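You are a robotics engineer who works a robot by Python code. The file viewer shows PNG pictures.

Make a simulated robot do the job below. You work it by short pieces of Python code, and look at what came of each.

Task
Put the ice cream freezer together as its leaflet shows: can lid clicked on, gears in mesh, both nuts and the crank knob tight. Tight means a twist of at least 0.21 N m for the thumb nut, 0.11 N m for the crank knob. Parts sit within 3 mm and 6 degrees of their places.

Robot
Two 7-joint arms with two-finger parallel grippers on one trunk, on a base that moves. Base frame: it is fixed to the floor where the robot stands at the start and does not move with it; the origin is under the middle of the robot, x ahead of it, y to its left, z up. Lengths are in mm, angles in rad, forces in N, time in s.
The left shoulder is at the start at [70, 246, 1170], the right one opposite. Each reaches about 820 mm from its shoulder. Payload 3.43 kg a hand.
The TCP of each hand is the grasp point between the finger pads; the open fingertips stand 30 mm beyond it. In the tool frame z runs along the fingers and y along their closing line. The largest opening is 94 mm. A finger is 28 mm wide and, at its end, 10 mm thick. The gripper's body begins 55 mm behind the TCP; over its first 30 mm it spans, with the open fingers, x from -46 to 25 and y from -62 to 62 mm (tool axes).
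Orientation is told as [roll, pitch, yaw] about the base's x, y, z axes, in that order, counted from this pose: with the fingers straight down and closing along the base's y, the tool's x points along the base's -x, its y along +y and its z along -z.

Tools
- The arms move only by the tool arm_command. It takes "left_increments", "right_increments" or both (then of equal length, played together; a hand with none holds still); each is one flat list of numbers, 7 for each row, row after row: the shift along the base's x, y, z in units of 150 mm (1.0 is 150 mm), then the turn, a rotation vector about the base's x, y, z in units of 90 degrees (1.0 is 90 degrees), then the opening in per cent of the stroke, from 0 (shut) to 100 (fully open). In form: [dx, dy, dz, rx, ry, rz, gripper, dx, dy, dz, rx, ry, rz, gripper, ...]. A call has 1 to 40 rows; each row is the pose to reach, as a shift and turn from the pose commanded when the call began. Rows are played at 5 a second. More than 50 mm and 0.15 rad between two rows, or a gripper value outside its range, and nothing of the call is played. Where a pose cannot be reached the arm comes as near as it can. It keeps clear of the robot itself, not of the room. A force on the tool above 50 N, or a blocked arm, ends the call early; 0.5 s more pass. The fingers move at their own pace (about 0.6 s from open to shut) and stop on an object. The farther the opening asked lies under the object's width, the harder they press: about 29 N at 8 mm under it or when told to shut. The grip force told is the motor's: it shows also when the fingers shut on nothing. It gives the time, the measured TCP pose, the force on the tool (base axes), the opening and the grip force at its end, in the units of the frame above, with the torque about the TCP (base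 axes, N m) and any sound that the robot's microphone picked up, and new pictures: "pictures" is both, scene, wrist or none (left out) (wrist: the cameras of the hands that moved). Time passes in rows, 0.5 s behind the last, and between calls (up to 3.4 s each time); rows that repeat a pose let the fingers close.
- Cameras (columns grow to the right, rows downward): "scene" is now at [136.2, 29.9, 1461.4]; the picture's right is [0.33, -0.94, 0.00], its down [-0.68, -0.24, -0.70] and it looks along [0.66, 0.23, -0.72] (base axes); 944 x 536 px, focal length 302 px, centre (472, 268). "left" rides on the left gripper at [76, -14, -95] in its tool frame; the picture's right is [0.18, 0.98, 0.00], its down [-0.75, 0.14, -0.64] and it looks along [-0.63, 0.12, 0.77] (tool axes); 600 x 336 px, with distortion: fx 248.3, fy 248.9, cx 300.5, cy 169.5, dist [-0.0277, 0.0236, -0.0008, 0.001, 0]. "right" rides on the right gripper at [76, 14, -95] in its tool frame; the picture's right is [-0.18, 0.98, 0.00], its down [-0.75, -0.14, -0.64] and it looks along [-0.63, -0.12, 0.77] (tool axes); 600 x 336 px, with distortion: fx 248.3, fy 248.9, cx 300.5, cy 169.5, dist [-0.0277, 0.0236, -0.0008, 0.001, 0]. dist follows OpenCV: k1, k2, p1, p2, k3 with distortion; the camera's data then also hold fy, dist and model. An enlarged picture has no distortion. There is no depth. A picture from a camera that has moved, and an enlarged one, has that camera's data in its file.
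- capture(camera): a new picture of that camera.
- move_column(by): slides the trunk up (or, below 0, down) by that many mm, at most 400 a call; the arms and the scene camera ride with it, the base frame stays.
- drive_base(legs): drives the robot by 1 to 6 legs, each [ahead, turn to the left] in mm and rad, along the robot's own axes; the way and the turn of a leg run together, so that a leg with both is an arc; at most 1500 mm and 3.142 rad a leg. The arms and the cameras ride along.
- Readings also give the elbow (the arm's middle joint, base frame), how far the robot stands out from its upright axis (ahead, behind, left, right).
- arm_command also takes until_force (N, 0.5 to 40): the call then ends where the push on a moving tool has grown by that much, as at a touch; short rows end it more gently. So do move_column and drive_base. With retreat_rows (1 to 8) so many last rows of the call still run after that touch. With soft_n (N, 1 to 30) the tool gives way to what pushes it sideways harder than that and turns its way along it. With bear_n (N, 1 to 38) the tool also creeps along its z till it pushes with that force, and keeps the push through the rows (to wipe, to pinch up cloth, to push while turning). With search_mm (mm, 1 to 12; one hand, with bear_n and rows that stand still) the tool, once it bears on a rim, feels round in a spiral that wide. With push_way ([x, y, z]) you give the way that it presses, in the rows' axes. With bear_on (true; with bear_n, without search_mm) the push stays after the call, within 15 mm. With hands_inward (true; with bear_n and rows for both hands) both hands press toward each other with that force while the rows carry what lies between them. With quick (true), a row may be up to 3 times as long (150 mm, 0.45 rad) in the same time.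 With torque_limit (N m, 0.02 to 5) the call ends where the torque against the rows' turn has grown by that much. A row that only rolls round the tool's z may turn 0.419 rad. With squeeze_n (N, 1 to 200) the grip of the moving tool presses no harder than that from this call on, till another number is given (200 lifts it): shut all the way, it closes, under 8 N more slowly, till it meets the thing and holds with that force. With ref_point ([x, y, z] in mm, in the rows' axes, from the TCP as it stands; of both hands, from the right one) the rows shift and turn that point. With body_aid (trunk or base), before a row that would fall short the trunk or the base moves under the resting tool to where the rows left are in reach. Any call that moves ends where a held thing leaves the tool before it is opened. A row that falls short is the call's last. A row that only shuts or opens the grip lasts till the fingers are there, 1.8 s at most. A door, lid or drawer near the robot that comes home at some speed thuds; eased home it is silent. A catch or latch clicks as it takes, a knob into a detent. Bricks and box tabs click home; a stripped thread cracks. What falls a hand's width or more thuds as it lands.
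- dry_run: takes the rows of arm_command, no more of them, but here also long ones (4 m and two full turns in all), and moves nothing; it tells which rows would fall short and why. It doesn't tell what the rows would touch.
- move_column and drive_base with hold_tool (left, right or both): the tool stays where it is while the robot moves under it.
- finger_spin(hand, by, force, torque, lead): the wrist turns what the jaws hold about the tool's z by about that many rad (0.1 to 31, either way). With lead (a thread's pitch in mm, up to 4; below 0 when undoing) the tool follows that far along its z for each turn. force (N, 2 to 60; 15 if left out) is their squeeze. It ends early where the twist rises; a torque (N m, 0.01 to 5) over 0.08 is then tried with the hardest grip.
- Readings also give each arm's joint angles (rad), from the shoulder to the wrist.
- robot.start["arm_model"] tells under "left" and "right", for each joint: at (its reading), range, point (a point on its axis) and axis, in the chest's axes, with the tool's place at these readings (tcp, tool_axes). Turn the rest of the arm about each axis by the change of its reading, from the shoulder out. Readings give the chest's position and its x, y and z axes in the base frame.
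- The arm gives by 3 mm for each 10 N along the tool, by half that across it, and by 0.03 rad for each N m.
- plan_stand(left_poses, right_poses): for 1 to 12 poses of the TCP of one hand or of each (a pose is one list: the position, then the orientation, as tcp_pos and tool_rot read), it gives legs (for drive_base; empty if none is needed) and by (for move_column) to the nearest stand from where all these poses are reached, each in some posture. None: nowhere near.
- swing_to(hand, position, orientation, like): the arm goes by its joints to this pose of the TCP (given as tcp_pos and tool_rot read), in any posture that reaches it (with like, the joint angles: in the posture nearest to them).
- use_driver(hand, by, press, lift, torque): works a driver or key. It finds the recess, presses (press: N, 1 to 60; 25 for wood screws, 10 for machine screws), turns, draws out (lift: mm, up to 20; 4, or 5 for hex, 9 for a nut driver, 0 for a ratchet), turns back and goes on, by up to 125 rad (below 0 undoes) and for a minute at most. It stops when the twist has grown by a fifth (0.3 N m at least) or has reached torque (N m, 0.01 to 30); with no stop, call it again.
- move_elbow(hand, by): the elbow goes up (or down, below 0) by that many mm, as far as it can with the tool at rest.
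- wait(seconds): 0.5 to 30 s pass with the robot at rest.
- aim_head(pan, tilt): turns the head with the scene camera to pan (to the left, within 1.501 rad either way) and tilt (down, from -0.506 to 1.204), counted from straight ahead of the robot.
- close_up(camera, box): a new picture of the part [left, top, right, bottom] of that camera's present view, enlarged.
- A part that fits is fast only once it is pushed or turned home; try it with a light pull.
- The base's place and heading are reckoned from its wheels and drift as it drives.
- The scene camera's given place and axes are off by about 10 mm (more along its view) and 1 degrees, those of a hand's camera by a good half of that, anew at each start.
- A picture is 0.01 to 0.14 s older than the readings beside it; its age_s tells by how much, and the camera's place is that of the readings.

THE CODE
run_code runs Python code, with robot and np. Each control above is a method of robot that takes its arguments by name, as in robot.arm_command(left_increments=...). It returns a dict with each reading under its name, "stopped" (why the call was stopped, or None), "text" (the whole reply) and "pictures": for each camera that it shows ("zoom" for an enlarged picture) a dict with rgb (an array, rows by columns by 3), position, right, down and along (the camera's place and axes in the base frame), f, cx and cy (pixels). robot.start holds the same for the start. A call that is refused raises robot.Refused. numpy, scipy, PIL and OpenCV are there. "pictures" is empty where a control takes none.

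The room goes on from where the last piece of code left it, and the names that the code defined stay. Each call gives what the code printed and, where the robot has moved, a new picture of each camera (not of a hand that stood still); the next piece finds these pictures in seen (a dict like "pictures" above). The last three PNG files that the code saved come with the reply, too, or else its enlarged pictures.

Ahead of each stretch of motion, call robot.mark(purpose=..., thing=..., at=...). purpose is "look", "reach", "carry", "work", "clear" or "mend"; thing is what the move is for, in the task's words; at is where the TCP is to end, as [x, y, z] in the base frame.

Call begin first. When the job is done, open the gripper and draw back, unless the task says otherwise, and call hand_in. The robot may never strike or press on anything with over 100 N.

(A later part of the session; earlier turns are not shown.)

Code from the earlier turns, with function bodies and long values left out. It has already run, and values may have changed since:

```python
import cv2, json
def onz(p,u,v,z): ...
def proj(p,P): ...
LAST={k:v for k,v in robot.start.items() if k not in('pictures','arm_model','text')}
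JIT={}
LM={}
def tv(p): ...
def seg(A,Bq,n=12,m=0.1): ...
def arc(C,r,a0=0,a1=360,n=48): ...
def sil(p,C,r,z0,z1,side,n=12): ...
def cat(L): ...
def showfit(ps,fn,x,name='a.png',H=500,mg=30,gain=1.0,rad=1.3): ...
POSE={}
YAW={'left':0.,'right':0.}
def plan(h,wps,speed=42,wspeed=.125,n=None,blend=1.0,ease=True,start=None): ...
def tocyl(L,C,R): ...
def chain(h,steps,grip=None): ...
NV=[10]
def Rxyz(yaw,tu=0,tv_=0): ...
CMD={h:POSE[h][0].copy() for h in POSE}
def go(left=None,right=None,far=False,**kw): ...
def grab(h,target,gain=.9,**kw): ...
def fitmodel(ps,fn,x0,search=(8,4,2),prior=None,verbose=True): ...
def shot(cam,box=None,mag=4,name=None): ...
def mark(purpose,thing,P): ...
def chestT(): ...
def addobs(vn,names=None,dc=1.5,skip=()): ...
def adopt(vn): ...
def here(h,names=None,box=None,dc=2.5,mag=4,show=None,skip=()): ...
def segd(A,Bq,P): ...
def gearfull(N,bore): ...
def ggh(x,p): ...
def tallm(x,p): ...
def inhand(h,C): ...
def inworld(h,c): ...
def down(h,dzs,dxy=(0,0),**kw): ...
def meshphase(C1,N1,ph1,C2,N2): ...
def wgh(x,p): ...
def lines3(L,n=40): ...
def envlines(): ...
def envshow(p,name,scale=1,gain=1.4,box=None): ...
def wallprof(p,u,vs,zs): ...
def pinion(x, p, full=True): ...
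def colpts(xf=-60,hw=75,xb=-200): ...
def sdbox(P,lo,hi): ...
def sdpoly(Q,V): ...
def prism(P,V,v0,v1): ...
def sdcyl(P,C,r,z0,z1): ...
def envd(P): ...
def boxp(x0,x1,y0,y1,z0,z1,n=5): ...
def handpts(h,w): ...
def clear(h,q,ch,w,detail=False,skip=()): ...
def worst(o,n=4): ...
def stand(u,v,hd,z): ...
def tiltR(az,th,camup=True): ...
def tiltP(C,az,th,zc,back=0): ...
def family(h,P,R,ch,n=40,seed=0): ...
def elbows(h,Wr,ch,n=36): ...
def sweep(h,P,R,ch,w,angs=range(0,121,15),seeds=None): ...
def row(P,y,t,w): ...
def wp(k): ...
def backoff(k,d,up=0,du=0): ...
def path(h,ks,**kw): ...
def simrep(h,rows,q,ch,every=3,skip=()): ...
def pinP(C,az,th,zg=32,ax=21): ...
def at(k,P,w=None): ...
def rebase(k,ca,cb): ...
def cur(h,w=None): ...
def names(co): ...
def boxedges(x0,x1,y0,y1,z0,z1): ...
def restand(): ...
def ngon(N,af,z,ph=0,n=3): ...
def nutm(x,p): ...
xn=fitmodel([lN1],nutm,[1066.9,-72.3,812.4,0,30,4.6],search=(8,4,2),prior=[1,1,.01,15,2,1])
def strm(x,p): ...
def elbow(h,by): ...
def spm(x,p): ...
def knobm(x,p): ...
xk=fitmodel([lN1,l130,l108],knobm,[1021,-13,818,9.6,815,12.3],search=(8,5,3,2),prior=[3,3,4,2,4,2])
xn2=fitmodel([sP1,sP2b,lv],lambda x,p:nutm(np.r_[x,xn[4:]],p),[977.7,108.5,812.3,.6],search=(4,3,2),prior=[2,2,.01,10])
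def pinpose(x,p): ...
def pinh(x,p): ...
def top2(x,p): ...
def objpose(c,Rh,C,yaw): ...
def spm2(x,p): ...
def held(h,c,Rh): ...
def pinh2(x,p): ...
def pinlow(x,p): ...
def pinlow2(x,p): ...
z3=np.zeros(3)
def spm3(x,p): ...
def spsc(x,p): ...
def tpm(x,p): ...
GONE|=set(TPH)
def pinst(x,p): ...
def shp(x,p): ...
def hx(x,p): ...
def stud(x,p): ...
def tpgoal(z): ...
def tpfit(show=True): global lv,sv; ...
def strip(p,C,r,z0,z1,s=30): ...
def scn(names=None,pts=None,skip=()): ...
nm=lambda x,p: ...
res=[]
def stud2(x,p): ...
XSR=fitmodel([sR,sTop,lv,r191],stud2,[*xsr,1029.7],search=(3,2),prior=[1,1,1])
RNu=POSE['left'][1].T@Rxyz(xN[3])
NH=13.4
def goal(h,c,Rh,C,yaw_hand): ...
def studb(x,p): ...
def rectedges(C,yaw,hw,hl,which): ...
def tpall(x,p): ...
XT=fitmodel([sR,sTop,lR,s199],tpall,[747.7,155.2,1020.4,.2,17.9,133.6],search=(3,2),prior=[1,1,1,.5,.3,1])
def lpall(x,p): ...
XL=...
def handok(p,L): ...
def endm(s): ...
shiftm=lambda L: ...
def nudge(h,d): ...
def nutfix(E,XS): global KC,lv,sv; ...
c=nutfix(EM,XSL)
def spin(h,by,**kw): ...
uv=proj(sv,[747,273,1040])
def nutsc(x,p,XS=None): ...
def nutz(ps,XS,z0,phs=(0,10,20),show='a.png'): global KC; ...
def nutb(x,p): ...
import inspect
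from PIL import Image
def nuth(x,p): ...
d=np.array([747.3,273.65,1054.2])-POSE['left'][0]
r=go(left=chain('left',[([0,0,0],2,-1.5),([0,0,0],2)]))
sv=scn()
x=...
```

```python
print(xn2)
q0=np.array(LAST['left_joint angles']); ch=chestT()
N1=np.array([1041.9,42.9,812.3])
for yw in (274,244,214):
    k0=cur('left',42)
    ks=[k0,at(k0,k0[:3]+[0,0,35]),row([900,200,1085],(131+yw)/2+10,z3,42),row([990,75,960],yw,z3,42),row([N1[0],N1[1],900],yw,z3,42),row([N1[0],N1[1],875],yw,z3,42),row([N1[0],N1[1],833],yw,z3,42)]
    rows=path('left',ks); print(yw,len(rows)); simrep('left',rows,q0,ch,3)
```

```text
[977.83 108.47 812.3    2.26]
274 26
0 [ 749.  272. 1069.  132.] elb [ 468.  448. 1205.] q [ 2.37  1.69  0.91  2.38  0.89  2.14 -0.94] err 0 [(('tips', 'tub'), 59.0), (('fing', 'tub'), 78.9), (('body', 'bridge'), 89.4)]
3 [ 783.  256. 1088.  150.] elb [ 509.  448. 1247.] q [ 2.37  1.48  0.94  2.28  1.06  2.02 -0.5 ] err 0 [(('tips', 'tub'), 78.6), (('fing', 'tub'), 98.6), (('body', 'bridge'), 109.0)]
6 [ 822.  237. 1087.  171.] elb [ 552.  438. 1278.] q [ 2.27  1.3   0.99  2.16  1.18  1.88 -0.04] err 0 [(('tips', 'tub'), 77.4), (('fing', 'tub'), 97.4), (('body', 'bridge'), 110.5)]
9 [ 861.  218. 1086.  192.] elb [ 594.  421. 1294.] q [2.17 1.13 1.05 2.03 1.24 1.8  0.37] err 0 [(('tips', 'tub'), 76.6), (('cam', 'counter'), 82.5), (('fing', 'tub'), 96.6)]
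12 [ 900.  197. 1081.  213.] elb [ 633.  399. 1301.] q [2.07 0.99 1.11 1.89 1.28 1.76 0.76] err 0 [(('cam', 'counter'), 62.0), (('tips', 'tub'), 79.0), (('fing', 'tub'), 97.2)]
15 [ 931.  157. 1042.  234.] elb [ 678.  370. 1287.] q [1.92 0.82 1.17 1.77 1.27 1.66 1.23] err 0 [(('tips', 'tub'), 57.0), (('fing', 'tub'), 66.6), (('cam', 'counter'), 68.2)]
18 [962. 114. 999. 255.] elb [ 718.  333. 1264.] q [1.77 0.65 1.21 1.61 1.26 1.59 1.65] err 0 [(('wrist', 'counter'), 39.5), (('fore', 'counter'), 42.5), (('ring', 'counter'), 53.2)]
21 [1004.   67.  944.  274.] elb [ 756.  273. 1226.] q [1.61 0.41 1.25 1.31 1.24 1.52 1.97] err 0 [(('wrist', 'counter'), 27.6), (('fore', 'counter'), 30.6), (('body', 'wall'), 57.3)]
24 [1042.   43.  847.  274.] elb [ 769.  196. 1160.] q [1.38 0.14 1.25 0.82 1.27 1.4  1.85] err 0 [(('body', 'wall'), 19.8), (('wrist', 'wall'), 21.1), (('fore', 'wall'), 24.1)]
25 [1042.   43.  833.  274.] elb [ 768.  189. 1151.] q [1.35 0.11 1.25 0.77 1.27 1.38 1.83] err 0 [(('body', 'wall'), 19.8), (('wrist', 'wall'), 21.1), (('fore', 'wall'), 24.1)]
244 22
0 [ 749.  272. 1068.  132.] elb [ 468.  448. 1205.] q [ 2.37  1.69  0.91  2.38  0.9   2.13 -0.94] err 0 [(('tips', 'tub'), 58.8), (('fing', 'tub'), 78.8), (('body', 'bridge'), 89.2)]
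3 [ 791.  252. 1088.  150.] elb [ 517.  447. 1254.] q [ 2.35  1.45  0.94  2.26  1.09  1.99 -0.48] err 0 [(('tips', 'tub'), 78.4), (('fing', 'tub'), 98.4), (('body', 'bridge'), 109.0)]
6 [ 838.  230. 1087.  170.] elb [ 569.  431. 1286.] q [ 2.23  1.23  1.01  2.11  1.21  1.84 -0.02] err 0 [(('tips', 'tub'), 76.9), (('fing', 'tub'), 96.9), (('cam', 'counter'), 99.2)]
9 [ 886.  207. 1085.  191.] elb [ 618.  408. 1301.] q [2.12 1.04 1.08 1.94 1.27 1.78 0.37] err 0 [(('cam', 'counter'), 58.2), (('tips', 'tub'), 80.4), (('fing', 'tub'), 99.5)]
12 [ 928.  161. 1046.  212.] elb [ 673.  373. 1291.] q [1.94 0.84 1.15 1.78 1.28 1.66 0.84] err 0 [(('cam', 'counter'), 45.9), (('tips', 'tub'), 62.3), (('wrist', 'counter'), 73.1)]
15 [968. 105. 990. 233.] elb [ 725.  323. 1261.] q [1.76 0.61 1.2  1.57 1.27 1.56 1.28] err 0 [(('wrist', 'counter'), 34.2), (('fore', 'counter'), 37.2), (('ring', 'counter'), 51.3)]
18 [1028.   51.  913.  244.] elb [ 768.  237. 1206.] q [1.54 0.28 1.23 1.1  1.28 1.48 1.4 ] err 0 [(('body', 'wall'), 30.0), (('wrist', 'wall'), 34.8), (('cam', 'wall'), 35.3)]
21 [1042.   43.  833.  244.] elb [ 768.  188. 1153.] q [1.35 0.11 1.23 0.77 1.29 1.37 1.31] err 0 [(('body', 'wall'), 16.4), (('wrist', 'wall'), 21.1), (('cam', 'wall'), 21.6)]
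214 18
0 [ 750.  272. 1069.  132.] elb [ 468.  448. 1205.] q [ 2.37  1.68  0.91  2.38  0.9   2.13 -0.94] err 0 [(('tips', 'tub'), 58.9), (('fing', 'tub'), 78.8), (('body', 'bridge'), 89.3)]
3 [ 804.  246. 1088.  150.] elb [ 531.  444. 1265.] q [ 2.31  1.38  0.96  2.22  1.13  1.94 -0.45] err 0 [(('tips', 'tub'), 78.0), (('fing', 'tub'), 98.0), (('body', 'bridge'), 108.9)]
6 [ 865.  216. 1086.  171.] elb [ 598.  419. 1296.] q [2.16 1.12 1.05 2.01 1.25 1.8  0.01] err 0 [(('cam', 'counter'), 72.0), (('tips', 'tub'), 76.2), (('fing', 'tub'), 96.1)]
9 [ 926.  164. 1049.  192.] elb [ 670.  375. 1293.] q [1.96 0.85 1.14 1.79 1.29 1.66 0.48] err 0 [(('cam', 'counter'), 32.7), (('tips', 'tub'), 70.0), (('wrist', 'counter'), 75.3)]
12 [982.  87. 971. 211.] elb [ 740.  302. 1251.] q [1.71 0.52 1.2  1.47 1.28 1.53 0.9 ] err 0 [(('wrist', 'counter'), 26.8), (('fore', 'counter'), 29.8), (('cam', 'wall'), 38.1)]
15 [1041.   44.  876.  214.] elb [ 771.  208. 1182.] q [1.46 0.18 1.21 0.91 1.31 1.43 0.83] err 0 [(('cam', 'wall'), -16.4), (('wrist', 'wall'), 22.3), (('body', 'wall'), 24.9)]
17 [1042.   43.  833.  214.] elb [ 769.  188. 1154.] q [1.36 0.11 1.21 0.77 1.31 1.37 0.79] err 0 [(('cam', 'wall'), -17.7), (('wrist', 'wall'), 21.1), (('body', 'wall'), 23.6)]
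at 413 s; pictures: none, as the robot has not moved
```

```python
k0=cur('left',42)
ks=[k0,at(k0,k0[:3]+[0,0,35]),row([895,200,1085],200,z3,42),row([988,77,960],259,z3,42),row([N1[0],N1[1],897],259,z3,42),row([N1[0],N1[1],875],259,z3,42)]
rows=np.vstack([k0,path('left',ks)])
simrep('left',rows,q0,ch,4)
mark('reach','thumb nut',[N1[0],N1[1],875])
r=go(left=rows,far=True)
```

```text
0 [ 748.  273. 1054.  131.] elb [ 464.  448. 1200.] q [ 2.35  1.7   0.89  2.39  0.88  2.1  -0.93] err 0 [(('tips', 'tub'), 44.7), (('fing', 'tub'), 64.7), (('body', 'bridge'), 75.1)]
4 [ 788.  253. 1088.  150.] elb [ 515.  447. 1252.] q [ 2.35  1.46  0.94  2.27  1.08  2.   -0.49] err 0 [(('tips', 'tub'), 78.4), (('fing', 'tub'), 98.4), (('body', 'bridge'), 109.0)]
8 [ 847.  224. 1086.  178.] elb [ 580.  427. 1290.] q [2.2  1.19 1.03 2.08 1.22 1.82 0.12] err 0 [(('tips', 'tub'), 76.6), (('cam', 'counter'), 91.0), (('fing', 'tub'), 96.6)]
12 [ 903.  189. 1073.  205.] elb [ 641.  395. 1300.] q [2.05 0.96 1.12 1.88 1.28 1.73 0.66] err 0 [(('cam', 'counter'), 52.1), (('tips', 'tub'), 73.7), (('fing', 'tub'), 91.4)]
16 [ 947.  131. 1015.  233.] elb [ 702.  349. 1275.] q [1.83 0.72 1.19 1.69 1.27 1.6  1.27] err 0 [(('wrist', 'counter'), 53.9), (('fore', 'counter'), 56.9), (('fing', 'tub'), 62.2)]
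20 [1003.   68.  943.  259.] elb [ 755.  274. 1227.] q [1.61 0.42 1.24 1.32 1.25 1.52 1.72] err 0 [(('wrist', 'counter'), 29.1), (('fore', 'counter'), 32.1), (('body', 'wall'), 56.6)]
23 [1042.   43.  875.  259.] elb [ 771.  207. 1178.] q [1.44 0.17 1.24 0.9  1.28 1.44 1.6 ] err 0 [(('body', 'wall'), 17.7), (('wrist', 'wall'), 21.1), (('fore', 'wall'), 24.1)]
left: P[1042.67   41.89  877.04] yaw 258.73 tilt[-0.07 -0.04] w 42.2 gf 0.0 F[ 0.06 -0.67  0.2 ] T[-0.02 -0.02  0.01] q[1.47 0.17 1.19 0.91 1.34 1.41 1.6 ] elb[ 769.  206. 1188.]
t 418.3 chest z 1224.7 stopped: 
  lag left [ 0.77 -1.01  2.04] miss [ 0.77 -1.01  2.04]
at 418 s; pictures: scene, left
```

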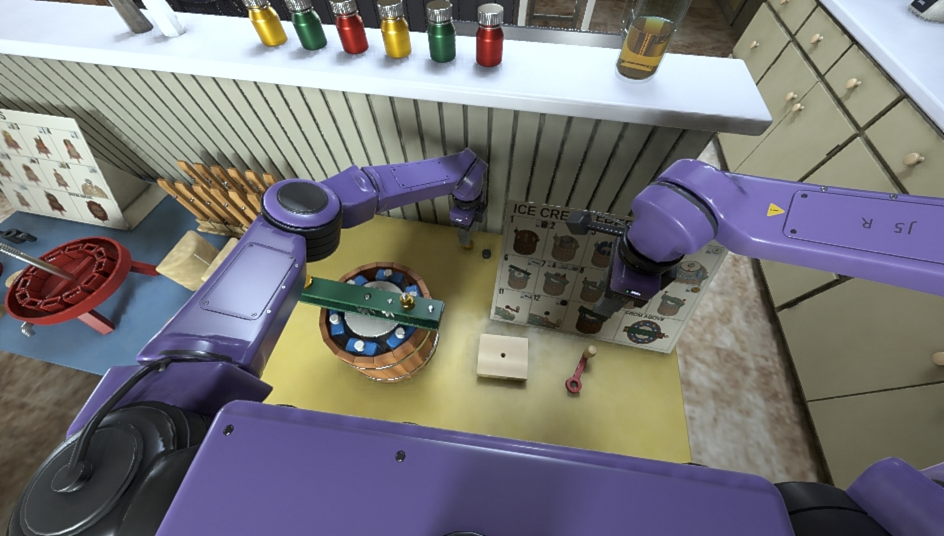

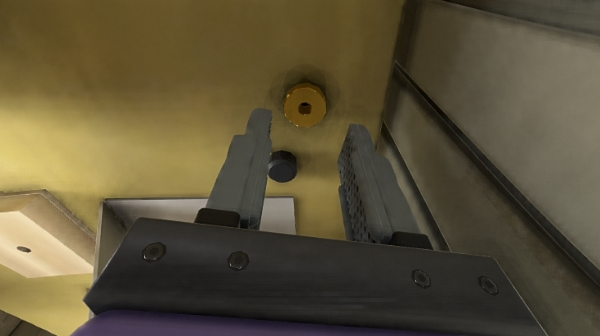

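```python
NV[0]+=1; vn='l%d'%NV[0]; lv=shot('left',[200,40,410,200],6,vn)
lv['_f']=lv['rgb'].astype(float) if '_f' not in lv else lv['_f']
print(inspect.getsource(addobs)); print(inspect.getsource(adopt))
uv=np.array([(305-200)*6,(106-40)*6]); c=onz(lv,uv,812.3); print(c)
res=[]
for ph in (2,10,18,26):
    KC={}; x=fitmodel([lv],nm,[c[0],c[1],812.3,ph],search=(12,8,5,3,2),prior=[3,3,.1,10],verbose=False); print(ph,x); res.append(x)
showfit([lv],nm,res[2],'a.png',500,gain=1.6)
print(POSE['left'][0])
```

```text
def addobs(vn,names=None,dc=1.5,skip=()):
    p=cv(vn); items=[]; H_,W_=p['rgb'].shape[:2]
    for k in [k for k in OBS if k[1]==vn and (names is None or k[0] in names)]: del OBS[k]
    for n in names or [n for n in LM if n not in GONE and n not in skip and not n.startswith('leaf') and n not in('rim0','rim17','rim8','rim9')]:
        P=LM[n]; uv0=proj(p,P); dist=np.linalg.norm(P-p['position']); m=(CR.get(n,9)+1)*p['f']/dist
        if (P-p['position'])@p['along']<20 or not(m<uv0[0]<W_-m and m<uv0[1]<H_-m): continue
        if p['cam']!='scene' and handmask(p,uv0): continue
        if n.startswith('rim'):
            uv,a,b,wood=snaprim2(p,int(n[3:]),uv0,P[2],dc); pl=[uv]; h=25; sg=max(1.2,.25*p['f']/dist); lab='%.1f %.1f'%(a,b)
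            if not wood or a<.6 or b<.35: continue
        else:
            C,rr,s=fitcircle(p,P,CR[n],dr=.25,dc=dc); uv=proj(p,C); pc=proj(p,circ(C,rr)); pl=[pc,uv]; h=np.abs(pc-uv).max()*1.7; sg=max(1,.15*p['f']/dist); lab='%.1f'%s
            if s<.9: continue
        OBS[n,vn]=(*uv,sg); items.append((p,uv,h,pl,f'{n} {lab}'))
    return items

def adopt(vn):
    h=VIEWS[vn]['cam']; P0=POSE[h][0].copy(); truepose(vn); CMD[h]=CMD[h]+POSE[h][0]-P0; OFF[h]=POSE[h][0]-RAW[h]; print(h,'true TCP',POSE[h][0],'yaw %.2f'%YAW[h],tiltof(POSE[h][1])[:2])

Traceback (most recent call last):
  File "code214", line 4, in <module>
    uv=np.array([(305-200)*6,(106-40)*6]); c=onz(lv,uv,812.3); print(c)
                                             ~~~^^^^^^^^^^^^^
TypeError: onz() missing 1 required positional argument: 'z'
at 418 s; pictures: 2481_zoom.png, 2482_zoom.png, 2483_zoom.png
```

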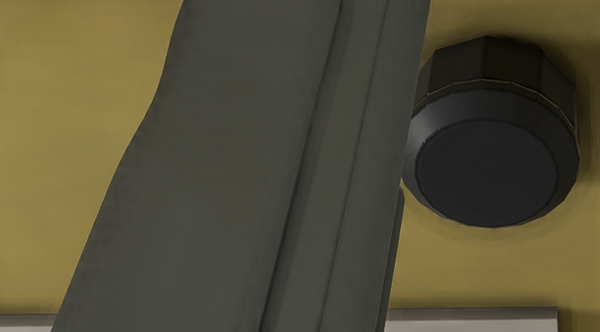

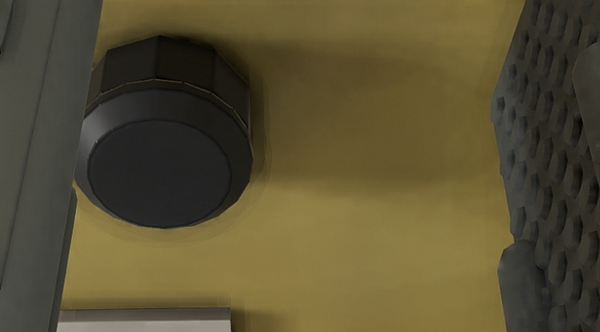

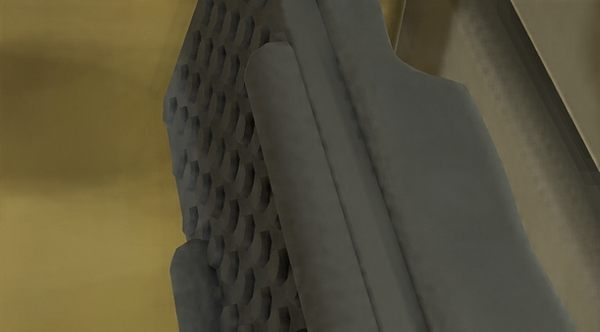

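```python
print(LM['nut1'])
lv=here('left',names=['nut1'],box=[200,40,410,200],mag=6,dc=4)
res=[]
for ph in (2,10,18,26):
    KC={}; x=fitmodel([lv],nm,[*LM['nut1'][:2],812.3,ph],search=(12,8,5,3,2),prior=[3,3,.1,10],verbose=False); print(ph,x); res.append(x)
showfit([lv],nm,res[2],'a.png',500,gain=1.6)
print(POSE['left'][0])
```

```text
[955.26 417.8  812.25]
l221 shift [ 0.53  0.57 -0.23] rot deg [ 0.01 -0.01  0.01] stand [0.64 0.34] -0.24 med 0.07 []
  used ['nut1'] dropped []
left true TCP [1042.5    41.49  877.12] yaw 258.72 [-0.04 -0.07]
2 [955.26 417.8  812.3    2.  ]
10 [955.26 417.8  812.3   10.  ]
18 [955.26 417.8  812.3   18.  ]
26 [955.26 417.8  812.3   26.  ]
[1042.5    41.49  877.12]
at 418 s; pictures: a.png
```

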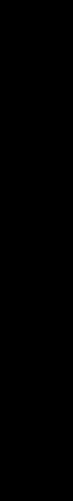

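```python
res=[]
for ph in (2,10,18,26):
    KC={}; x=fitmodel([lv],nm,[*N1[:2],812.3,ph],search=(12,8,5,3,2),prior=[3,3,.1,10],verbose=False); print(ph,x); res.append(x)
showfit([lv],nm,res[2],'a.png',500,gain=1.6)
print(POSE['left'][0],CMD['left'])
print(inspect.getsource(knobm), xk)
```

```text
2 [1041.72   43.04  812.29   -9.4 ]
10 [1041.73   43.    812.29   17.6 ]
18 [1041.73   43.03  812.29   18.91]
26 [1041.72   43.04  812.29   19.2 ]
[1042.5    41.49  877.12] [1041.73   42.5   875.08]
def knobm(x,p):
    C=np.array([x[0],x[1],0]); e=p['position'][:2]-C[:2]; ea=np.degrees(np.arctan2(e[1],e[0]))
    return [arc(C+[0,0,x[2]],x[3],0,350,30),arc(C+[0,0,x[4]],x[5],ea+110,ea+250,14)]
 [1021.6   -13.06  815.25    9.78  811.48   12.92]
at 418 s; pictures: a.png
```

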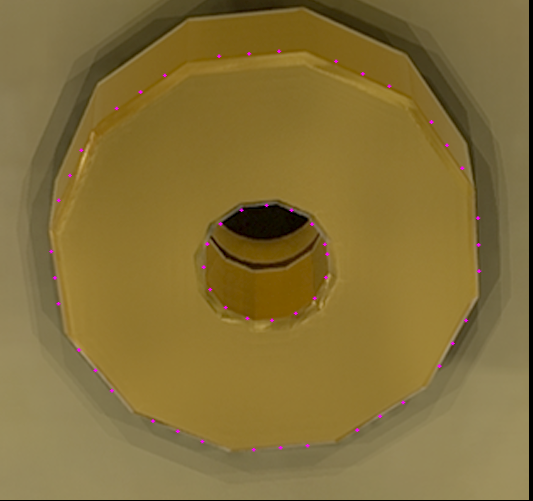

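```python
N1=np.array([1041.73,43.03,812.3])
k0=cur('left',42)
rows=path('left',[k0,row([N1[0],N1[1],850],244,z3,42),row([N1[0],N1[1],833.3],244,z3,42)],speed=20)
simrep('left',rows,np.array(LAST['left_joint angles']),chestT(),2)
mark('reach','thumb nut',[N1[0],N1[1],833.3])
r=go(left=rows)
lv=here('left',names=['nut1'],box=[200,40,410,220],mag=6,dc=4)
KC={}; x=fitmodel([lv],nuth,[*N1,19,0,0],search=(12,8,5,3,2),prior=[3,3,.1,10,.05,.05],verbose=False); print(x, x[:3]-POSE['left'][0])
showfit([lv],nuth,x,'a.png',500,gain=1.6)
```

```text
0 [1042.   42.  873.  257.] elb [ 772.  203. 1182.] q [1.46 0.16 1.18 0.89 1.34 1.41 1.57] err 0 [(('body', 'wall'), 16.8), (('wrist', 'wall'), 20.7), (('fore', 'wall'), 23.7)]
2 [1042.   43.  851.  246.] elb [ 771.  195. 1169.] q [1.42 0.13 1.18 0.83 1.35 1.37 1.38] err 0 [(('body', 'wall'), 16.3), (('wrist', 'wall'), 21.1), (('fore', 'wall'), 24.1)]
4 [1042.   43.  833.  244.] elb [ 770.  187. 1158.] q [1.38 0.11 1.17 0.77 1.36 1.35 1.32] err 0 [(('body', 'wall'), 16.4), (('wrist', 'wall'), 21.2), (('cam', 'wall'), 21.6)]
left: P[1039.93   44.29  833.22] yaw 243.94 tilt[-0.14  0.11] w 42.2 gf 0.0 F[ 0.1  -0.57 -0.1 ] T[ 0.04  0.03 -0.02] q[1.38 0.12 1.18 0.8  1.35 1.35 1.32] elb[ 766.  194. 1160.]
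t 419.8 chest z 1224.7 stopped: 
  lag left [-1.03  0.25  1.96] miss [-1.8   1.26 -0.08]
l222 shift [ 0.75  0.41 -0.35] rot deg [ 0.01 -0.01  0.01] stand [0.64 0.34] -0.24 med 0.09 []
  used ['nut1'] dropped []
left true TCP [1040.1    44.46  833.13] yaw 243.93 [-0.13  0.04]
[1041.49   42.85  812.29   17.05    0.     -0.  ] [  1.39  -1.61 -20.84]
at 420 s; pictures: scene, left, a.png
```

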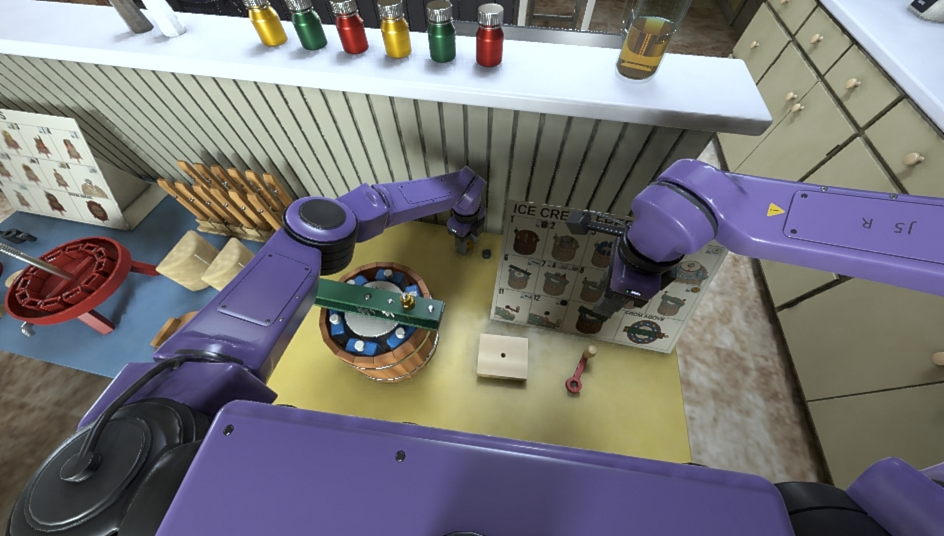

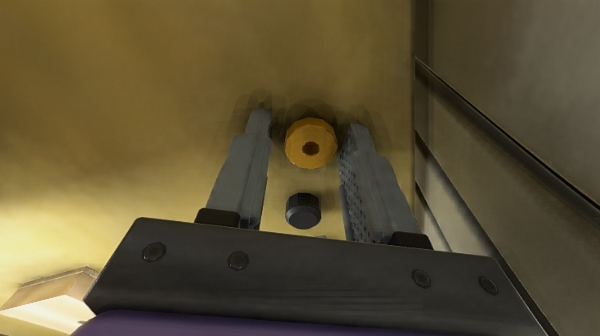

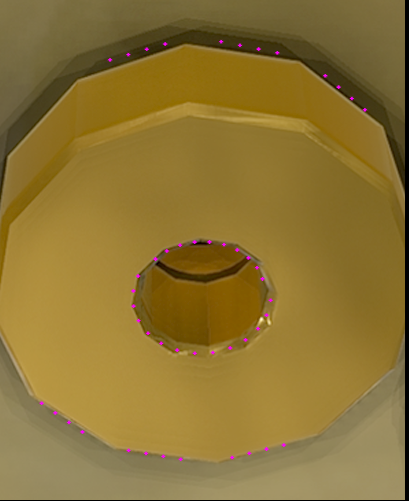

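```python
lk=here('left',names=['nut1'],box=[200,90,410,250],mag=6,dc=4)
Image.fromarray(lk['rgb']).save('b.png')
r=grab('left',[x[0],x[1],833.3],gain=.8)
GONE.add('nut1') if isinstance(GONE,set) else GONE.append('nut1')
print(RNu)
```

```text
l223 shift [ 0.76  0.42 -0.36] rot deg [ 0.01 -0.01  0.01] stand [0.64 0.34] -0.24 med 0.09 []
  used ['nut1'] dropped []
left true TCP [1040.11   44.47  833.12] yaw 243.93 [-0.13  0.04]
left: P[1042.61   44.06  833.08] yaw 243.91 tilt[-0.13  0.14] w 28.5 gf 29.4 F[ 0.26 -1.82  0.3 ] T[-0.04  0.01  0.  ] q[1.38 0.11 1.18 0.78 1.36 1.35 1.32] elb[ 766.  189. 1162.]
t 421.2 chest z 1224.7 stopped:  left_mean force: [0.25, -0.02, 0.27] right_mean force: [-0.04, 0.21, -0.26]
  lag left [0.37 1.13 1.77] miss [ 1.4   0.89 -0.19]
[[-0.26  0.96 -0.  ]
 [ 0.96  0.26 -0.  ]
 [ 0.   -0.   -1.  ]]
at 421 s; pictures: scene, left, b.png
```

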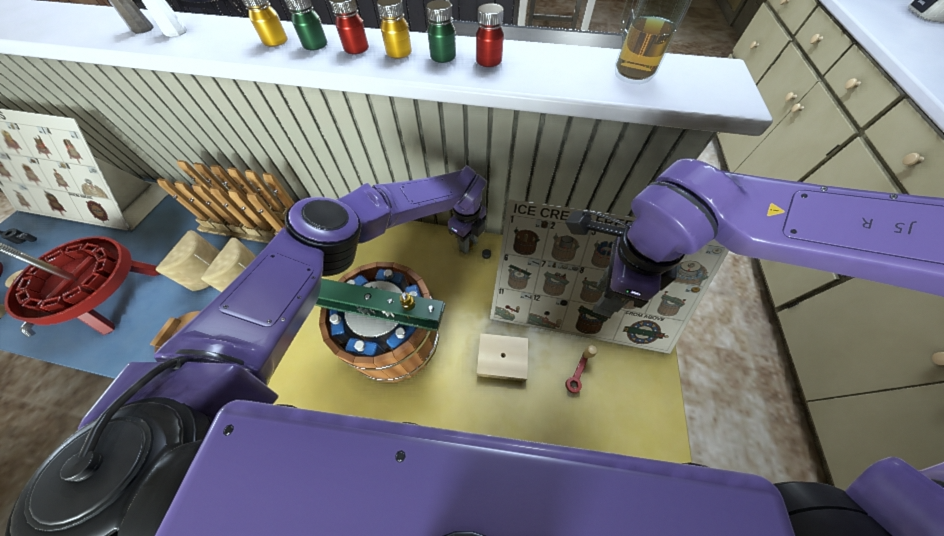

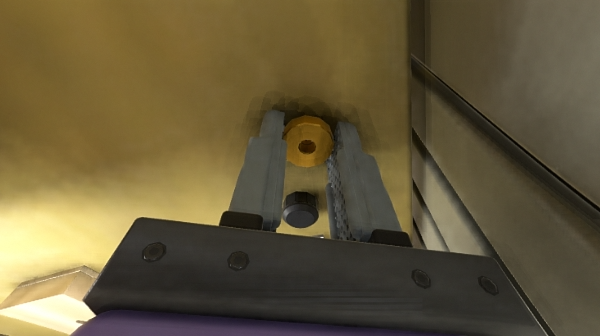

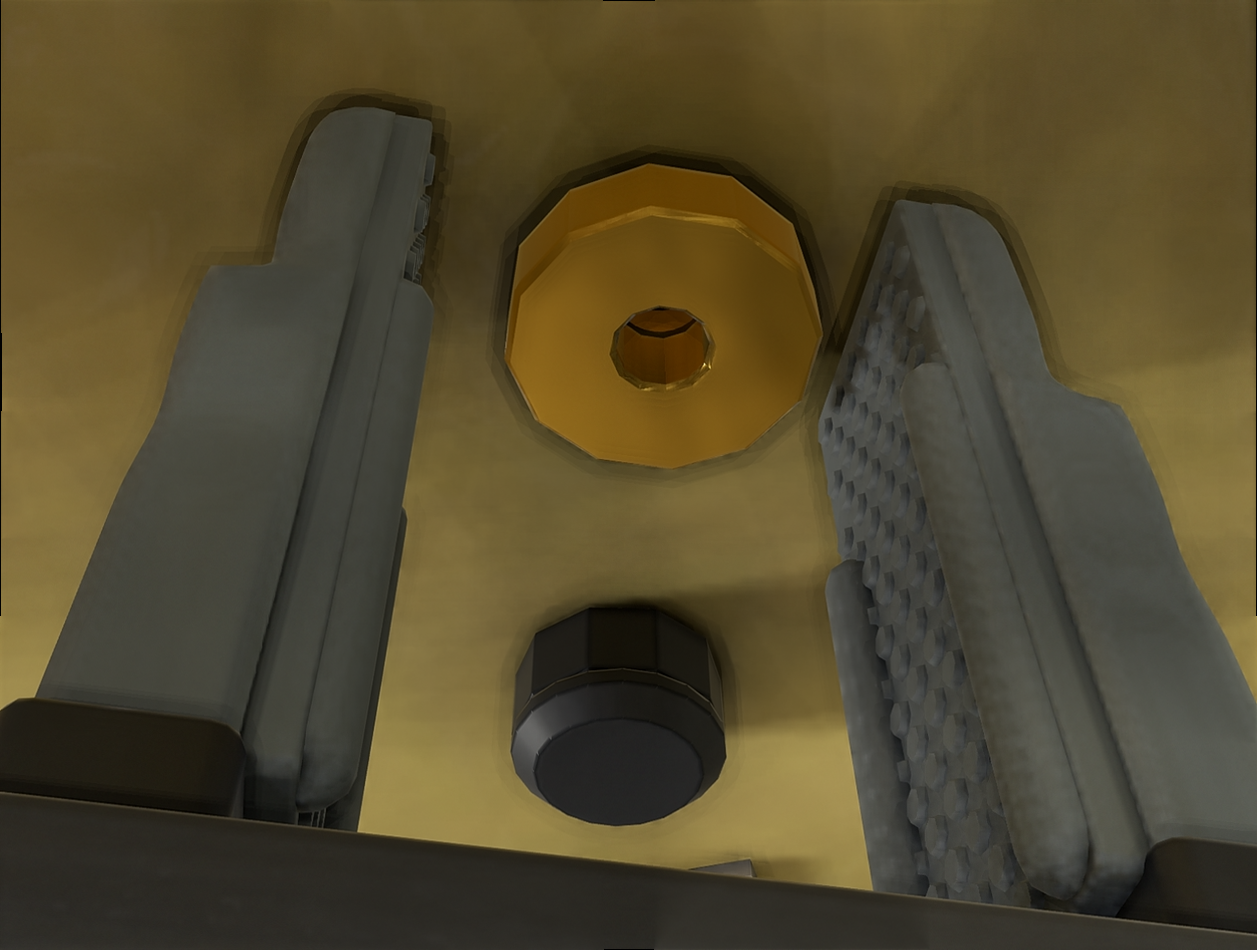

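```python
NV[0]+=1; vn='l%d'%NV[0]; shot('left',[200,40,410,220],6,vn); JIT[vn]=JIT[lk['name']].copy(); lv=tv(vn)
KC={}; x=fitmodel([lv],nm,[*N1,19],search=(12,8,5,3,2),prior=[3,3,.1,10],verbose=False); print(x, x[:3]-POSE['left'][0])
showfit([lv],nm,x,'a.png',500,gain=1.6)
cNu=inhand('left',x[:3]); RNu=POSE['left'][1].T@Rxyz(x[3]); print(cNu)
kH=goal('left',cNu,RNu,[XSR[0],XSR[1],XSR[2]+NH+8],135); print(kH)
k0=cur('left'); 
ks=[k0,at(k0,k0[:3]+[-4,2,45]),row([975,70,985],230,z3,0),row([880,50,1100],180,z3,0),at(kH,kH[:3]+[10,-2,35],0),at(kH,kH[:3],0)]
rows=path('left',ks); print(len(rows)); qH=simrep('left',rows,np.array(LAST['left_joint angles']),chestT(),3)
kk=kH.copy(); rr=[]
for yw in (135,112,90,68,45): kk=kH.copy(); kk[2]=1054; kk[3]=yw; kk[7]=38; rr.append(kk)
simrep('left',np.array(rr),qH,chestT(),1)
```

```text
[1042.6    44.53  812.29   19.41] [ -0.01   0.46 -20.79]
[ 0.48 -0.18 20.79]
[ 746.88   37.91 1072.11  135.      0.17    0.08   -0.      0.  ]
20
0 [1041.   45.  847.  244.] elb [ 771.  196. 1167.] q [1.41 0.13 1.18 0.83 1.36 1.37 1.33] err 0 [(('body', 'wall'), 16.9), (('wrist', 'wall'), 21.4), (('cam', 'wall'), 21.8)]
3 [998.  61. 946. 235.] elb [ 756.  270. 1240.] q [1.67 0.4  1.17 1.34 1.33 1.47 1.34] err 0 [(('wrist', 'counter'), 29.5), (('fore', 'counter'), 32.5), (('cam', 'wall'), 52.0)]
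6 [ 948.   64. 1018.  216.] elb [ 730.  308. 1287.] q [1.86 0.54 1.17 1.64 1.34 1.56 1.09] err 0 [(('wrist', 'counter'), 53.4), (('cam', 'counter'), 56.1), (('fore', 'counter'), 56.4)]
9 [ 908.   56. 1066.  195.] elb [ 711.  321. 1316.] q [1.98 0.61 1.19 1.81 1.38 1.63 0.79] err 0 [(('cam', 'counter'), 41.3), (('tips', 'tub'), 89.0), (('cam', 'bottles'), 92.2)]
12 [ 864.   48. 1101.  174.] elb [ 692.  334. 1336.] q [2.08 0.66 1.22 1.97 1.42 1.69 0.5 ] err 0 [(('cam', 'counter'), 74.3), (('tips', 'tub'), 98.8), (('cam', 'bottles'), 115.9)]
15 [ 807.   42. 1104.  153.] elb [ 677.  347. 1341.] q [2.13 0.73 1.25 2.17 1.44 1.68 0.28] err 0 [(('tips', 'tub'), 94.7), (('body', 'pin'), 107.7), (('fing', 'tub'), 114.4)]
18 [ 752.   37. 1085.  135.] elb [ 670.  357. 1337.] q [2.12 0.77 1.25 2.36 1.42 1.63 0.14] err 0 [(('tips', 'tub'), 75.4), (('body', 'pin'), 79.9), (('fing', 'tub'), 95.4)]
19 [ 747.   38. 1072.  135.] elb [ 672.  357. 1332.] q [2.1  0.77 1.23 2.39 1.39 1.6  0.17] err 0 [(('tips', 'tub'), 62.1), (('body', 'pin'), 66.4), (('fing', 'tub'), 82.1)]
0 [ 747.   38. 1054.  135.] elb [ 677.  356. 1324.] q [2.07 0.76 1.2  2.39 1.35 1.56 0.2 ] err 0 [(('tips', 'tub'), 44.0), (('body', 'pin'), 48.3), (('fing', 'tub'), 64.0)]
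1 [ 747.   38. 1054.  112.] elb [ 676.  355. 1329.] q [ 2.09  0.75  1.18  2.39  1.37  1.54 -0.2 ] err 0 [(('tips', 'tub'), 44.0), (('body', 'pin'), 49.8), (('fing', 'tub'), 64.0)]
2 [ 747.   38. 1054.   90.] elb [ 676.  353. 1332.] q [ 2.11  0.75  1.17  2.39  1.38  1.53 -0.58] err 0 [(('tips', 'tub'), 44.1), (('body', 'pin'), 50.5), (('fing', 'tub'), 64.1)]
3 [ 747.   38. 1054.   68.] elb [ 675.  352. 1336.] q [ 2.12  0.74  1.15  2.39  1.39  1.51 -0.96] err 0 [(('tips', 'tub'), 44.1), (('body', 'pin'), 49.9), (('fing', 'tub'), 64.1)]
4 [ 747.   38. 1054.   45.] elb [ 674.  351. 1340.] q [ 2.14  0.74  1.14  2.39  1.41  1.5  -1.36] err 0 [(('tips', 'tub'), 44.1), (('body', 'pin'), 48.4), (('fing', 'tub'), 64.1)]
at 421 s; pictures: a.png
```

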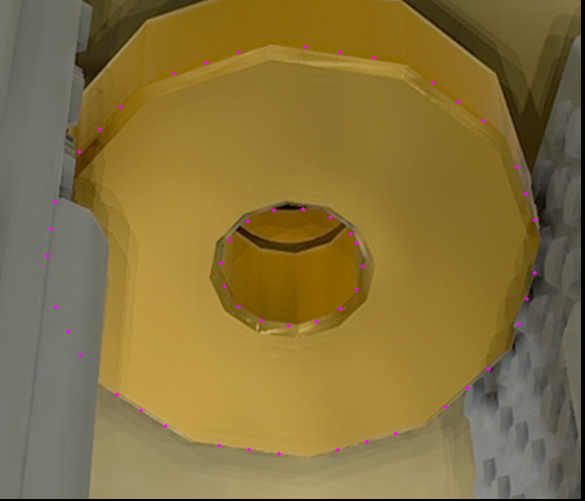

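```python
mark('carry','thumb nut',kH[:3])
r=go(left=rows,far=True)
EM=endm(-1)
C=nutfix(EM,XSR)
```

```text
left: P[ 746.97   36.56 1073.37] yaw 135.01 tilt[ 0.06 -0.15] w 28.5 gf 29.2 F[-0.23 -0.88  0.  ] T[-0.   -0.01 -0.01] q[2.1  0.78 1.24 2.39 1.39 1.61 0.16] elb[ 667.  359. 1329.]
t 426.5 chest z 1225.0 stopped: 
  lag left [ 0.09 -1.35  1.26] miss [ 0.09 -1.35  1.26]
l225 shift [-0.18  0.34  0.89] rot deg [-0.01  0.06 -0.15] stand [0.64 0.34] -0.24 med 0.82 []
  used ['rim1', 'rim2', 'rim3', 'rim4', 'rim5', 'rim6', 'rim7', 'rim14', 'rim15'] dropped []
left true TCP [ 746.08   36.89 1074.56] yaw 134.89 [ 0.01 -0.11]
s226 shift [ 0.15 -0.05 -0.13] rot deg [ 0.   -0.02 -0.02] stand [0.64 0.34] -0.24 med 0.96 []
  used ['crank', 'rim5', 'rim6', 'rim7', 'rim10', 'rim11', 'rim12', 'rim13', 'rim14', 'rim15', 'rim16'] dropped []
[-0.1   0.33 -0.23] med res 0.19 n 136
nut top [ 746.17   37.21 1053.55] off stud [-1.15 -0.56] bottom over tip 10.231410636667533
at 427 s; pictures: scene, left, a.png
```

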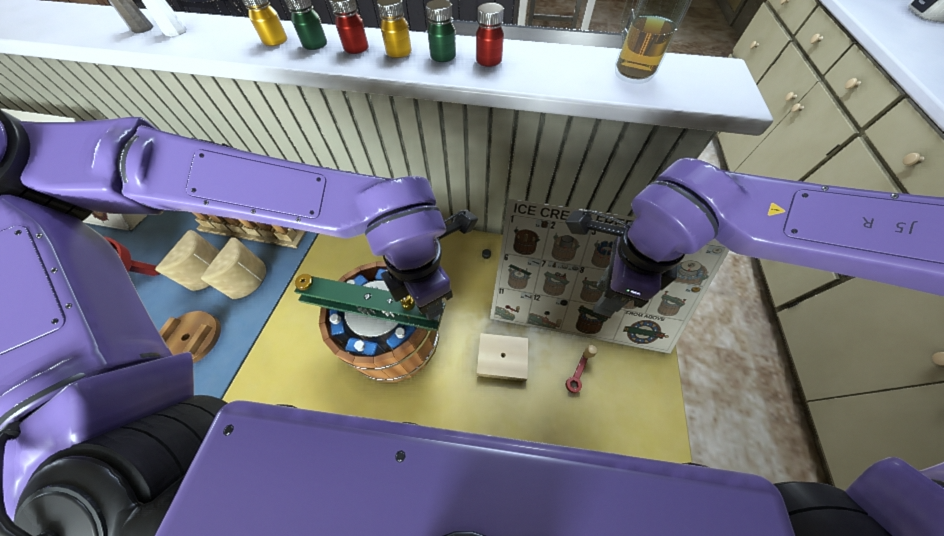

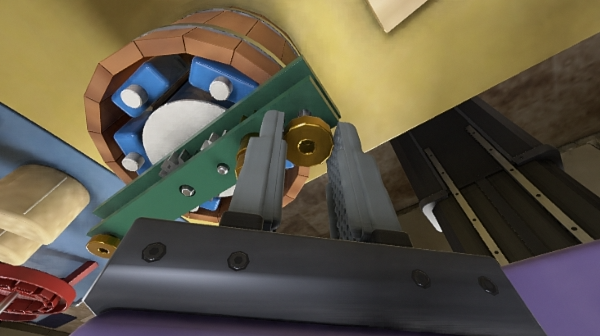

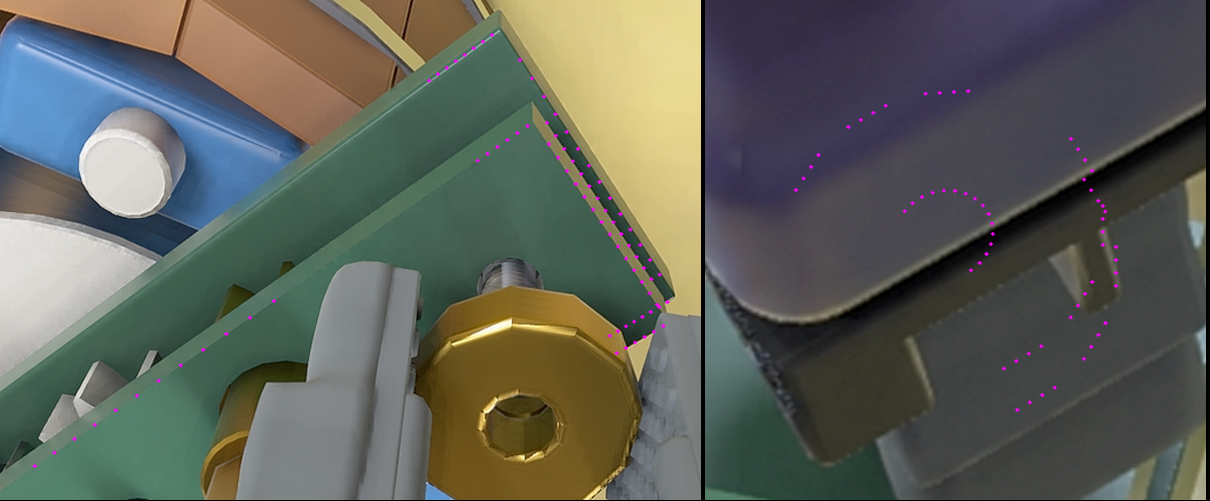

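```python
nudge('left',-np.array([-0.1,0.33,-0.23]))
KC={}; xh=fitmodel([lv],nuth,held('left',cNu,RNu),search=(5,3,2),prior=[1,1,.1,3,.05,.05],verbose=False); print(xh, xh[:3]-held('left',cNu,RNu)[:3])
print(XT,XL)
def rmod(y,p):
    L=tocyl([seg([-XT[4],-XT[5],0],[XT[4]-4,-XT[5],0],14),seg([-XT[4],-XT[5],-8],[XT[4]-8,-XT[5],-8],14),seg([-XT[4],-XT[5],0],[-XT[4],-XT[5]+22,0],10),seg([-XT[4],-XT[5]+52,0],[-XT[4],-XT[5]+95,0],10)],XT[:3],Rxyz(XT[3]))
    L+=tocyl([seg([-XL[4],-XL[5],0],[XL[4]-14,-XL[5],0],14),seg([-XL[4],-XL[5],0],[-XL[4],-XL[5]+50,0],14)],XL[:3],Rxyz(XL[3]))
    L+=sil(p,np.r_[XSR[:2],0],3.9,1022.5,1026.5) if False else []
    return [(a-y,t) for a,t in L]
y=fitmodel([lv],rmod,[0,0,0],search=(6,4,3,2),prior=[2,2,1]); print(y)
def rshow(y,p):
    return rmod(y,p)+[(a-y,t) for a,t in [arc(np.r_[XSR[:2],1020.7],4.7,60,210,14),arc(np.r_[XSR[:2],XSR[2]],3.9,0,350,20)]]
showfit([lv],rshow,y,'a.png',900,gain=1.3)
print('off stud',xh[:2]+y[:2]-XSR[:2],'bottom over tip',xh[2]+y[2]-NH-XSR[2])
```

```text
[ 746.28   36.89 1053.78  -89.25   -0.17   -0.19] [-0.31  0.2  -0.  ]
[ 747.66  154.97 1020.7     0.24   17.95  133.85] [747.59 155.43 998.62  -0.1   25.75 133.61]
[-0.01  0.3  -0.09] med res 0.22 n 75
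[-0.01  0.3  -0.09]
off stud [-1.05 -0.58] bottom over tip 10.37017560814138
at 427 s; pictures: a.png
```

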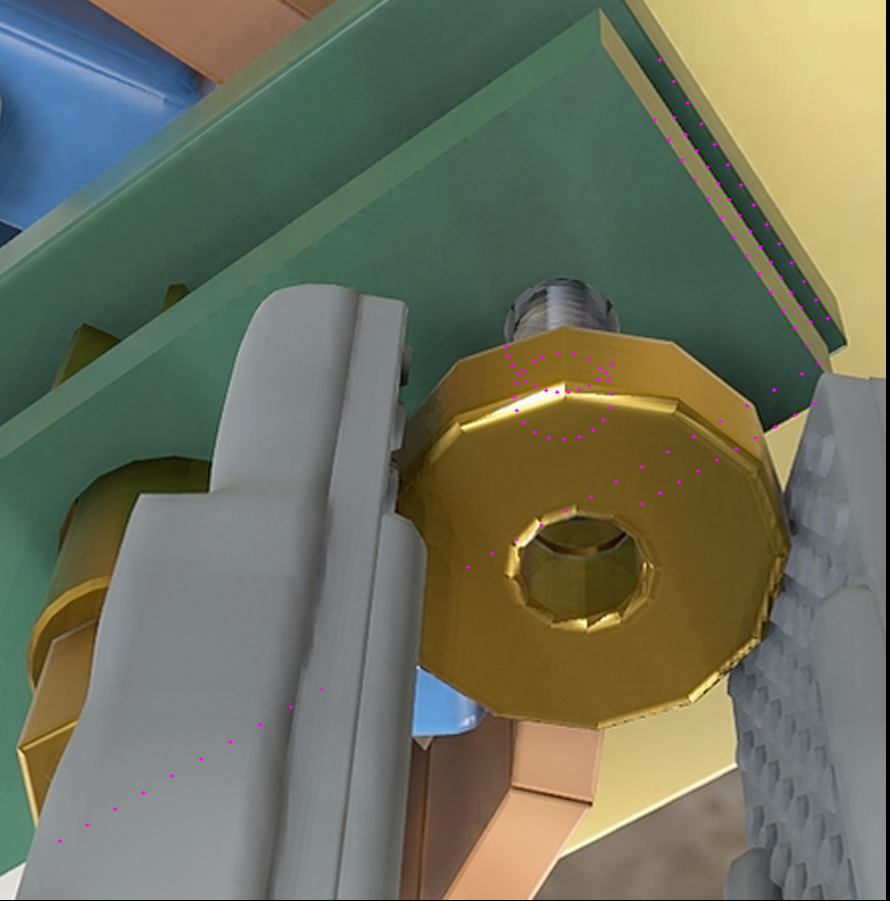

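```python
def rmod(y,p):
    L=tocyl([seg([-XT[4]+2,-XT[5],0],[XT[4],-XT[5],0],14),seg([-XT[4]+4,-XT[5],-8],[XT[4],-XT[5],-8],14),seg([XT[4],-XT[5],0],[XT[4],-XT[5]+100,0],30),seg([XT[4],-XT[5],-8],[XT[4],-XT[5]+100,-8],20)],XT[:3],Rxyz(XT[3]))
    L+=tocyl([seg([-XL[4]+8,-XL[5],0],[XL[4],-XL[5],0],14),seg([XL[4],-XL[5],0],[XL[4],-XL[5]+100,0],20)],XL[:3],Rxyz(XL[3]))
    L+=[sil(p,XSR,3.9,1021.5,1025,s_,8) for s_ in(-1,1)]
    return [(a-y,t) for a,t in L]
y=fitmodel([lv],rmod,[0,0,0],search=(6,4,3,2),prior=[2,2,1]); print(y)
def rshow(y,p):
    return rmod(y,p)+[(a-y,t) for a,t in [arc(np.r_[XSR[:2],1020.7],4.7,-140,50,14),arc(np.r_[XSR[:2],1020.7],3.9,-140,50,14)]]
showfit([lv],rshow,y,'a.png',900,gain=1.3)
print('off stud',xh[:2]+y[:2]-XSR[:2],'bottom over tip',xh[2]+y[2]-NH-XSR[2])
uv=proj(lv,np.r_[XSR[:2],1022]-y); 
im=lv['rgb'].copy()
P_,_=cat(rshow(y,lv)[-4:]); q_=proj(lv,P_)
cr=cv2.resize(im[int(uv[1])-60:int(uv[1])+60,int(uv[0])-60:int(uv[0])+60],None,fx=6,fy=6,interpolation=cv2.INTER_CUBIC)
for a,b in q_: cv2.circle(cr,(int((a-int(uv[0])+60+.5)*6),int((b-int(uv[1])+60+.5)*6)),2,(255,0,255),-1)
Image.fromarray(cr).save('b.png')
```

```text
[-0.19  0.34 -0.42] med res 0.26 n 128
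[-0.19  0.34 -0.42]
off stud [-1.23 -0.54] bottom over tip 10.041775590507541
at 427 s; pictures: a.png, b.png
```

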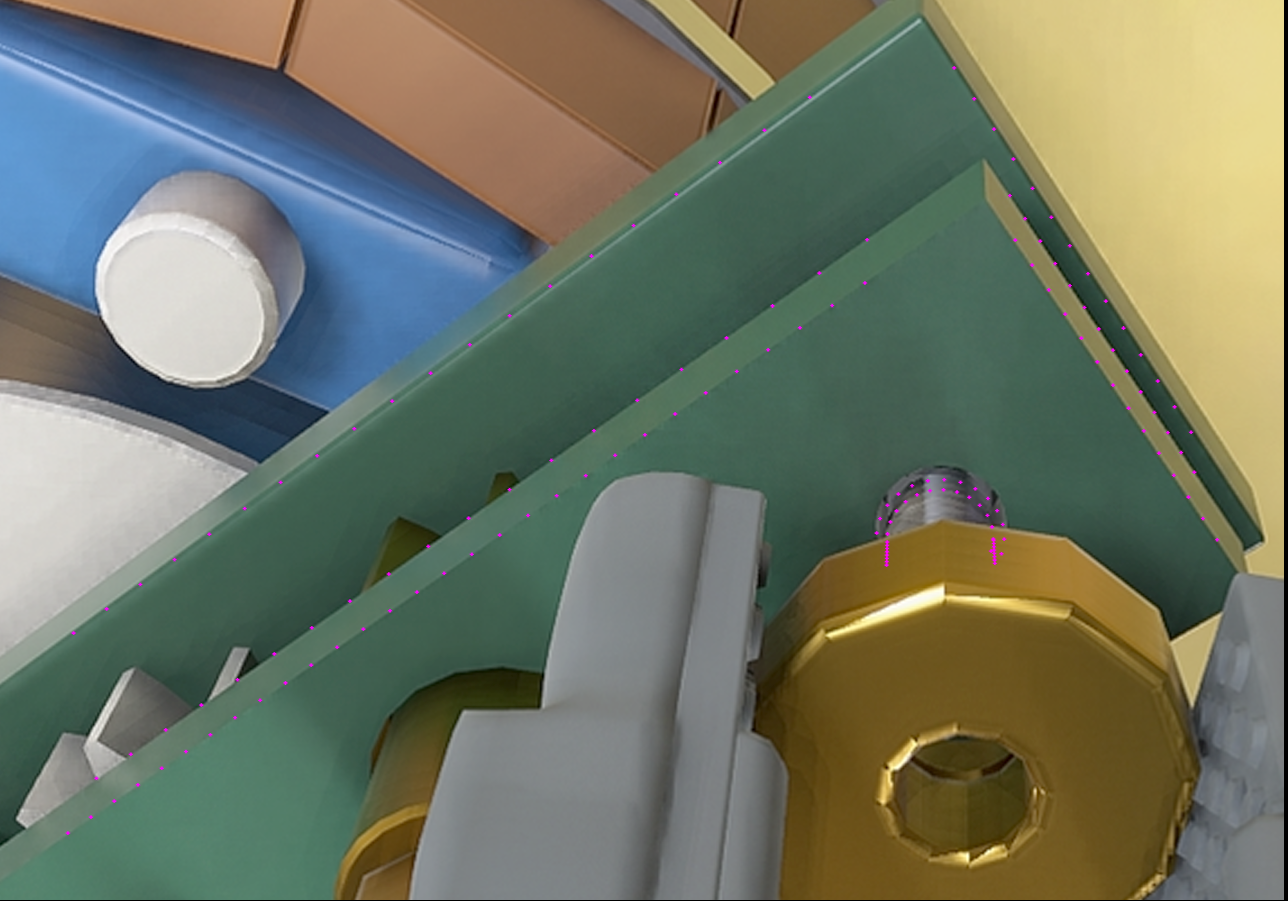

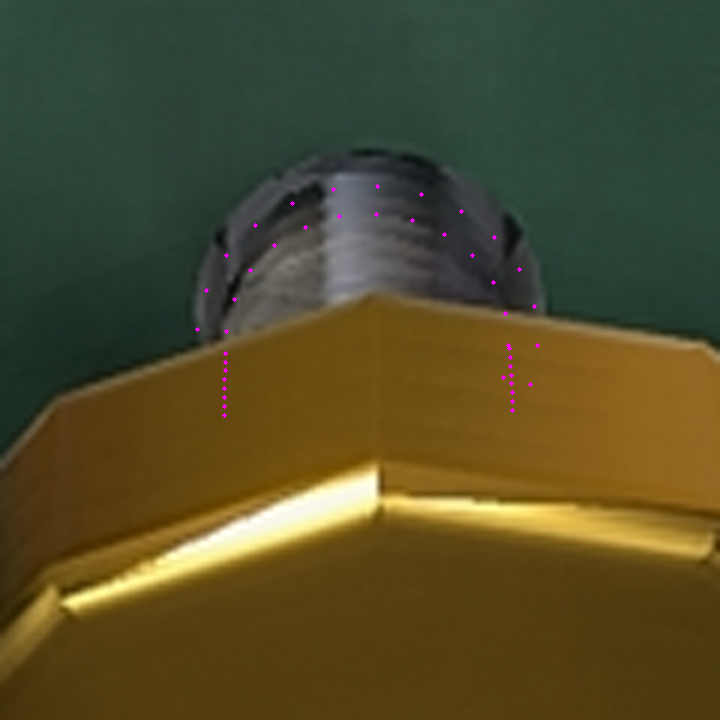

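```python
nudge('left',y)
mark('carry','thumb nut',[747.3,37.8,1060.4])
r=down('left',[4,7.5],dxy=(1.23,.54))
def rfix():
    global lv,KC
    lv=here('left',skip=('crank',)); KC={}
    xh=fitmodel([lv],nuth,held('left',cNu,RNu),search=(5,3,2),prior=[1,1,.1,3,.05,.05],verbose=False)
    y=fitmodel([lv],rmod,[0,0,0],search=(6,4,3,2),prior=[2,2,1]); nudge('left',y)
    print('nut top',xh[:3]+y,'off stud',xh[:2]+y[:2]-XSR[:2],'bottom over tip',xh[2]+y[2]-NH-XSR[2]); showfit([lv],rmod,y,'a.png',600,gain=1.3); return xh[:3]+y
C=rfix()
```

```text
left: P[ 745.91   39.07 1065.01] yaw 134.89 tilt[ 0.12 -0.17] w 28.5 gf 28.9 F[ 0.   0.  -0.5] T[0.01 0.04 0.01] q[2.09 0.78 1.22 2.4  1.37 1.59 0.17] elb[ 668.  357. 1326.]
t 427.4 chest z 1225.0 stopped: 
  lag left [-1.11 -0.05 -0.38] miss [-1.21  1.3  -1.64]
l227 shift [0.62 0.16 1.03] rot deg [ 0.01  0.08 -0.07] stand [0.64 0.34] -0.24 med 0.78 []
  used ['rim1', 'rim2', 'rim4', 'rim5', 'rim6', 'rim7', 'rim14', 'rim15'] dropped ['rim3']
left true TCP [ 747.01   38.44 1065.67] yaw 134.81 [ 0.1  -0.13]
[-0.18  0.05 -0.4 ] med res 0.25 n 124
nut top [ 746.99   38.43 1044.48] off stud [-0.33  0.66] bottom over tip 1.1639466559076936
at 427 s; pictures: scene, left, a.png
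```

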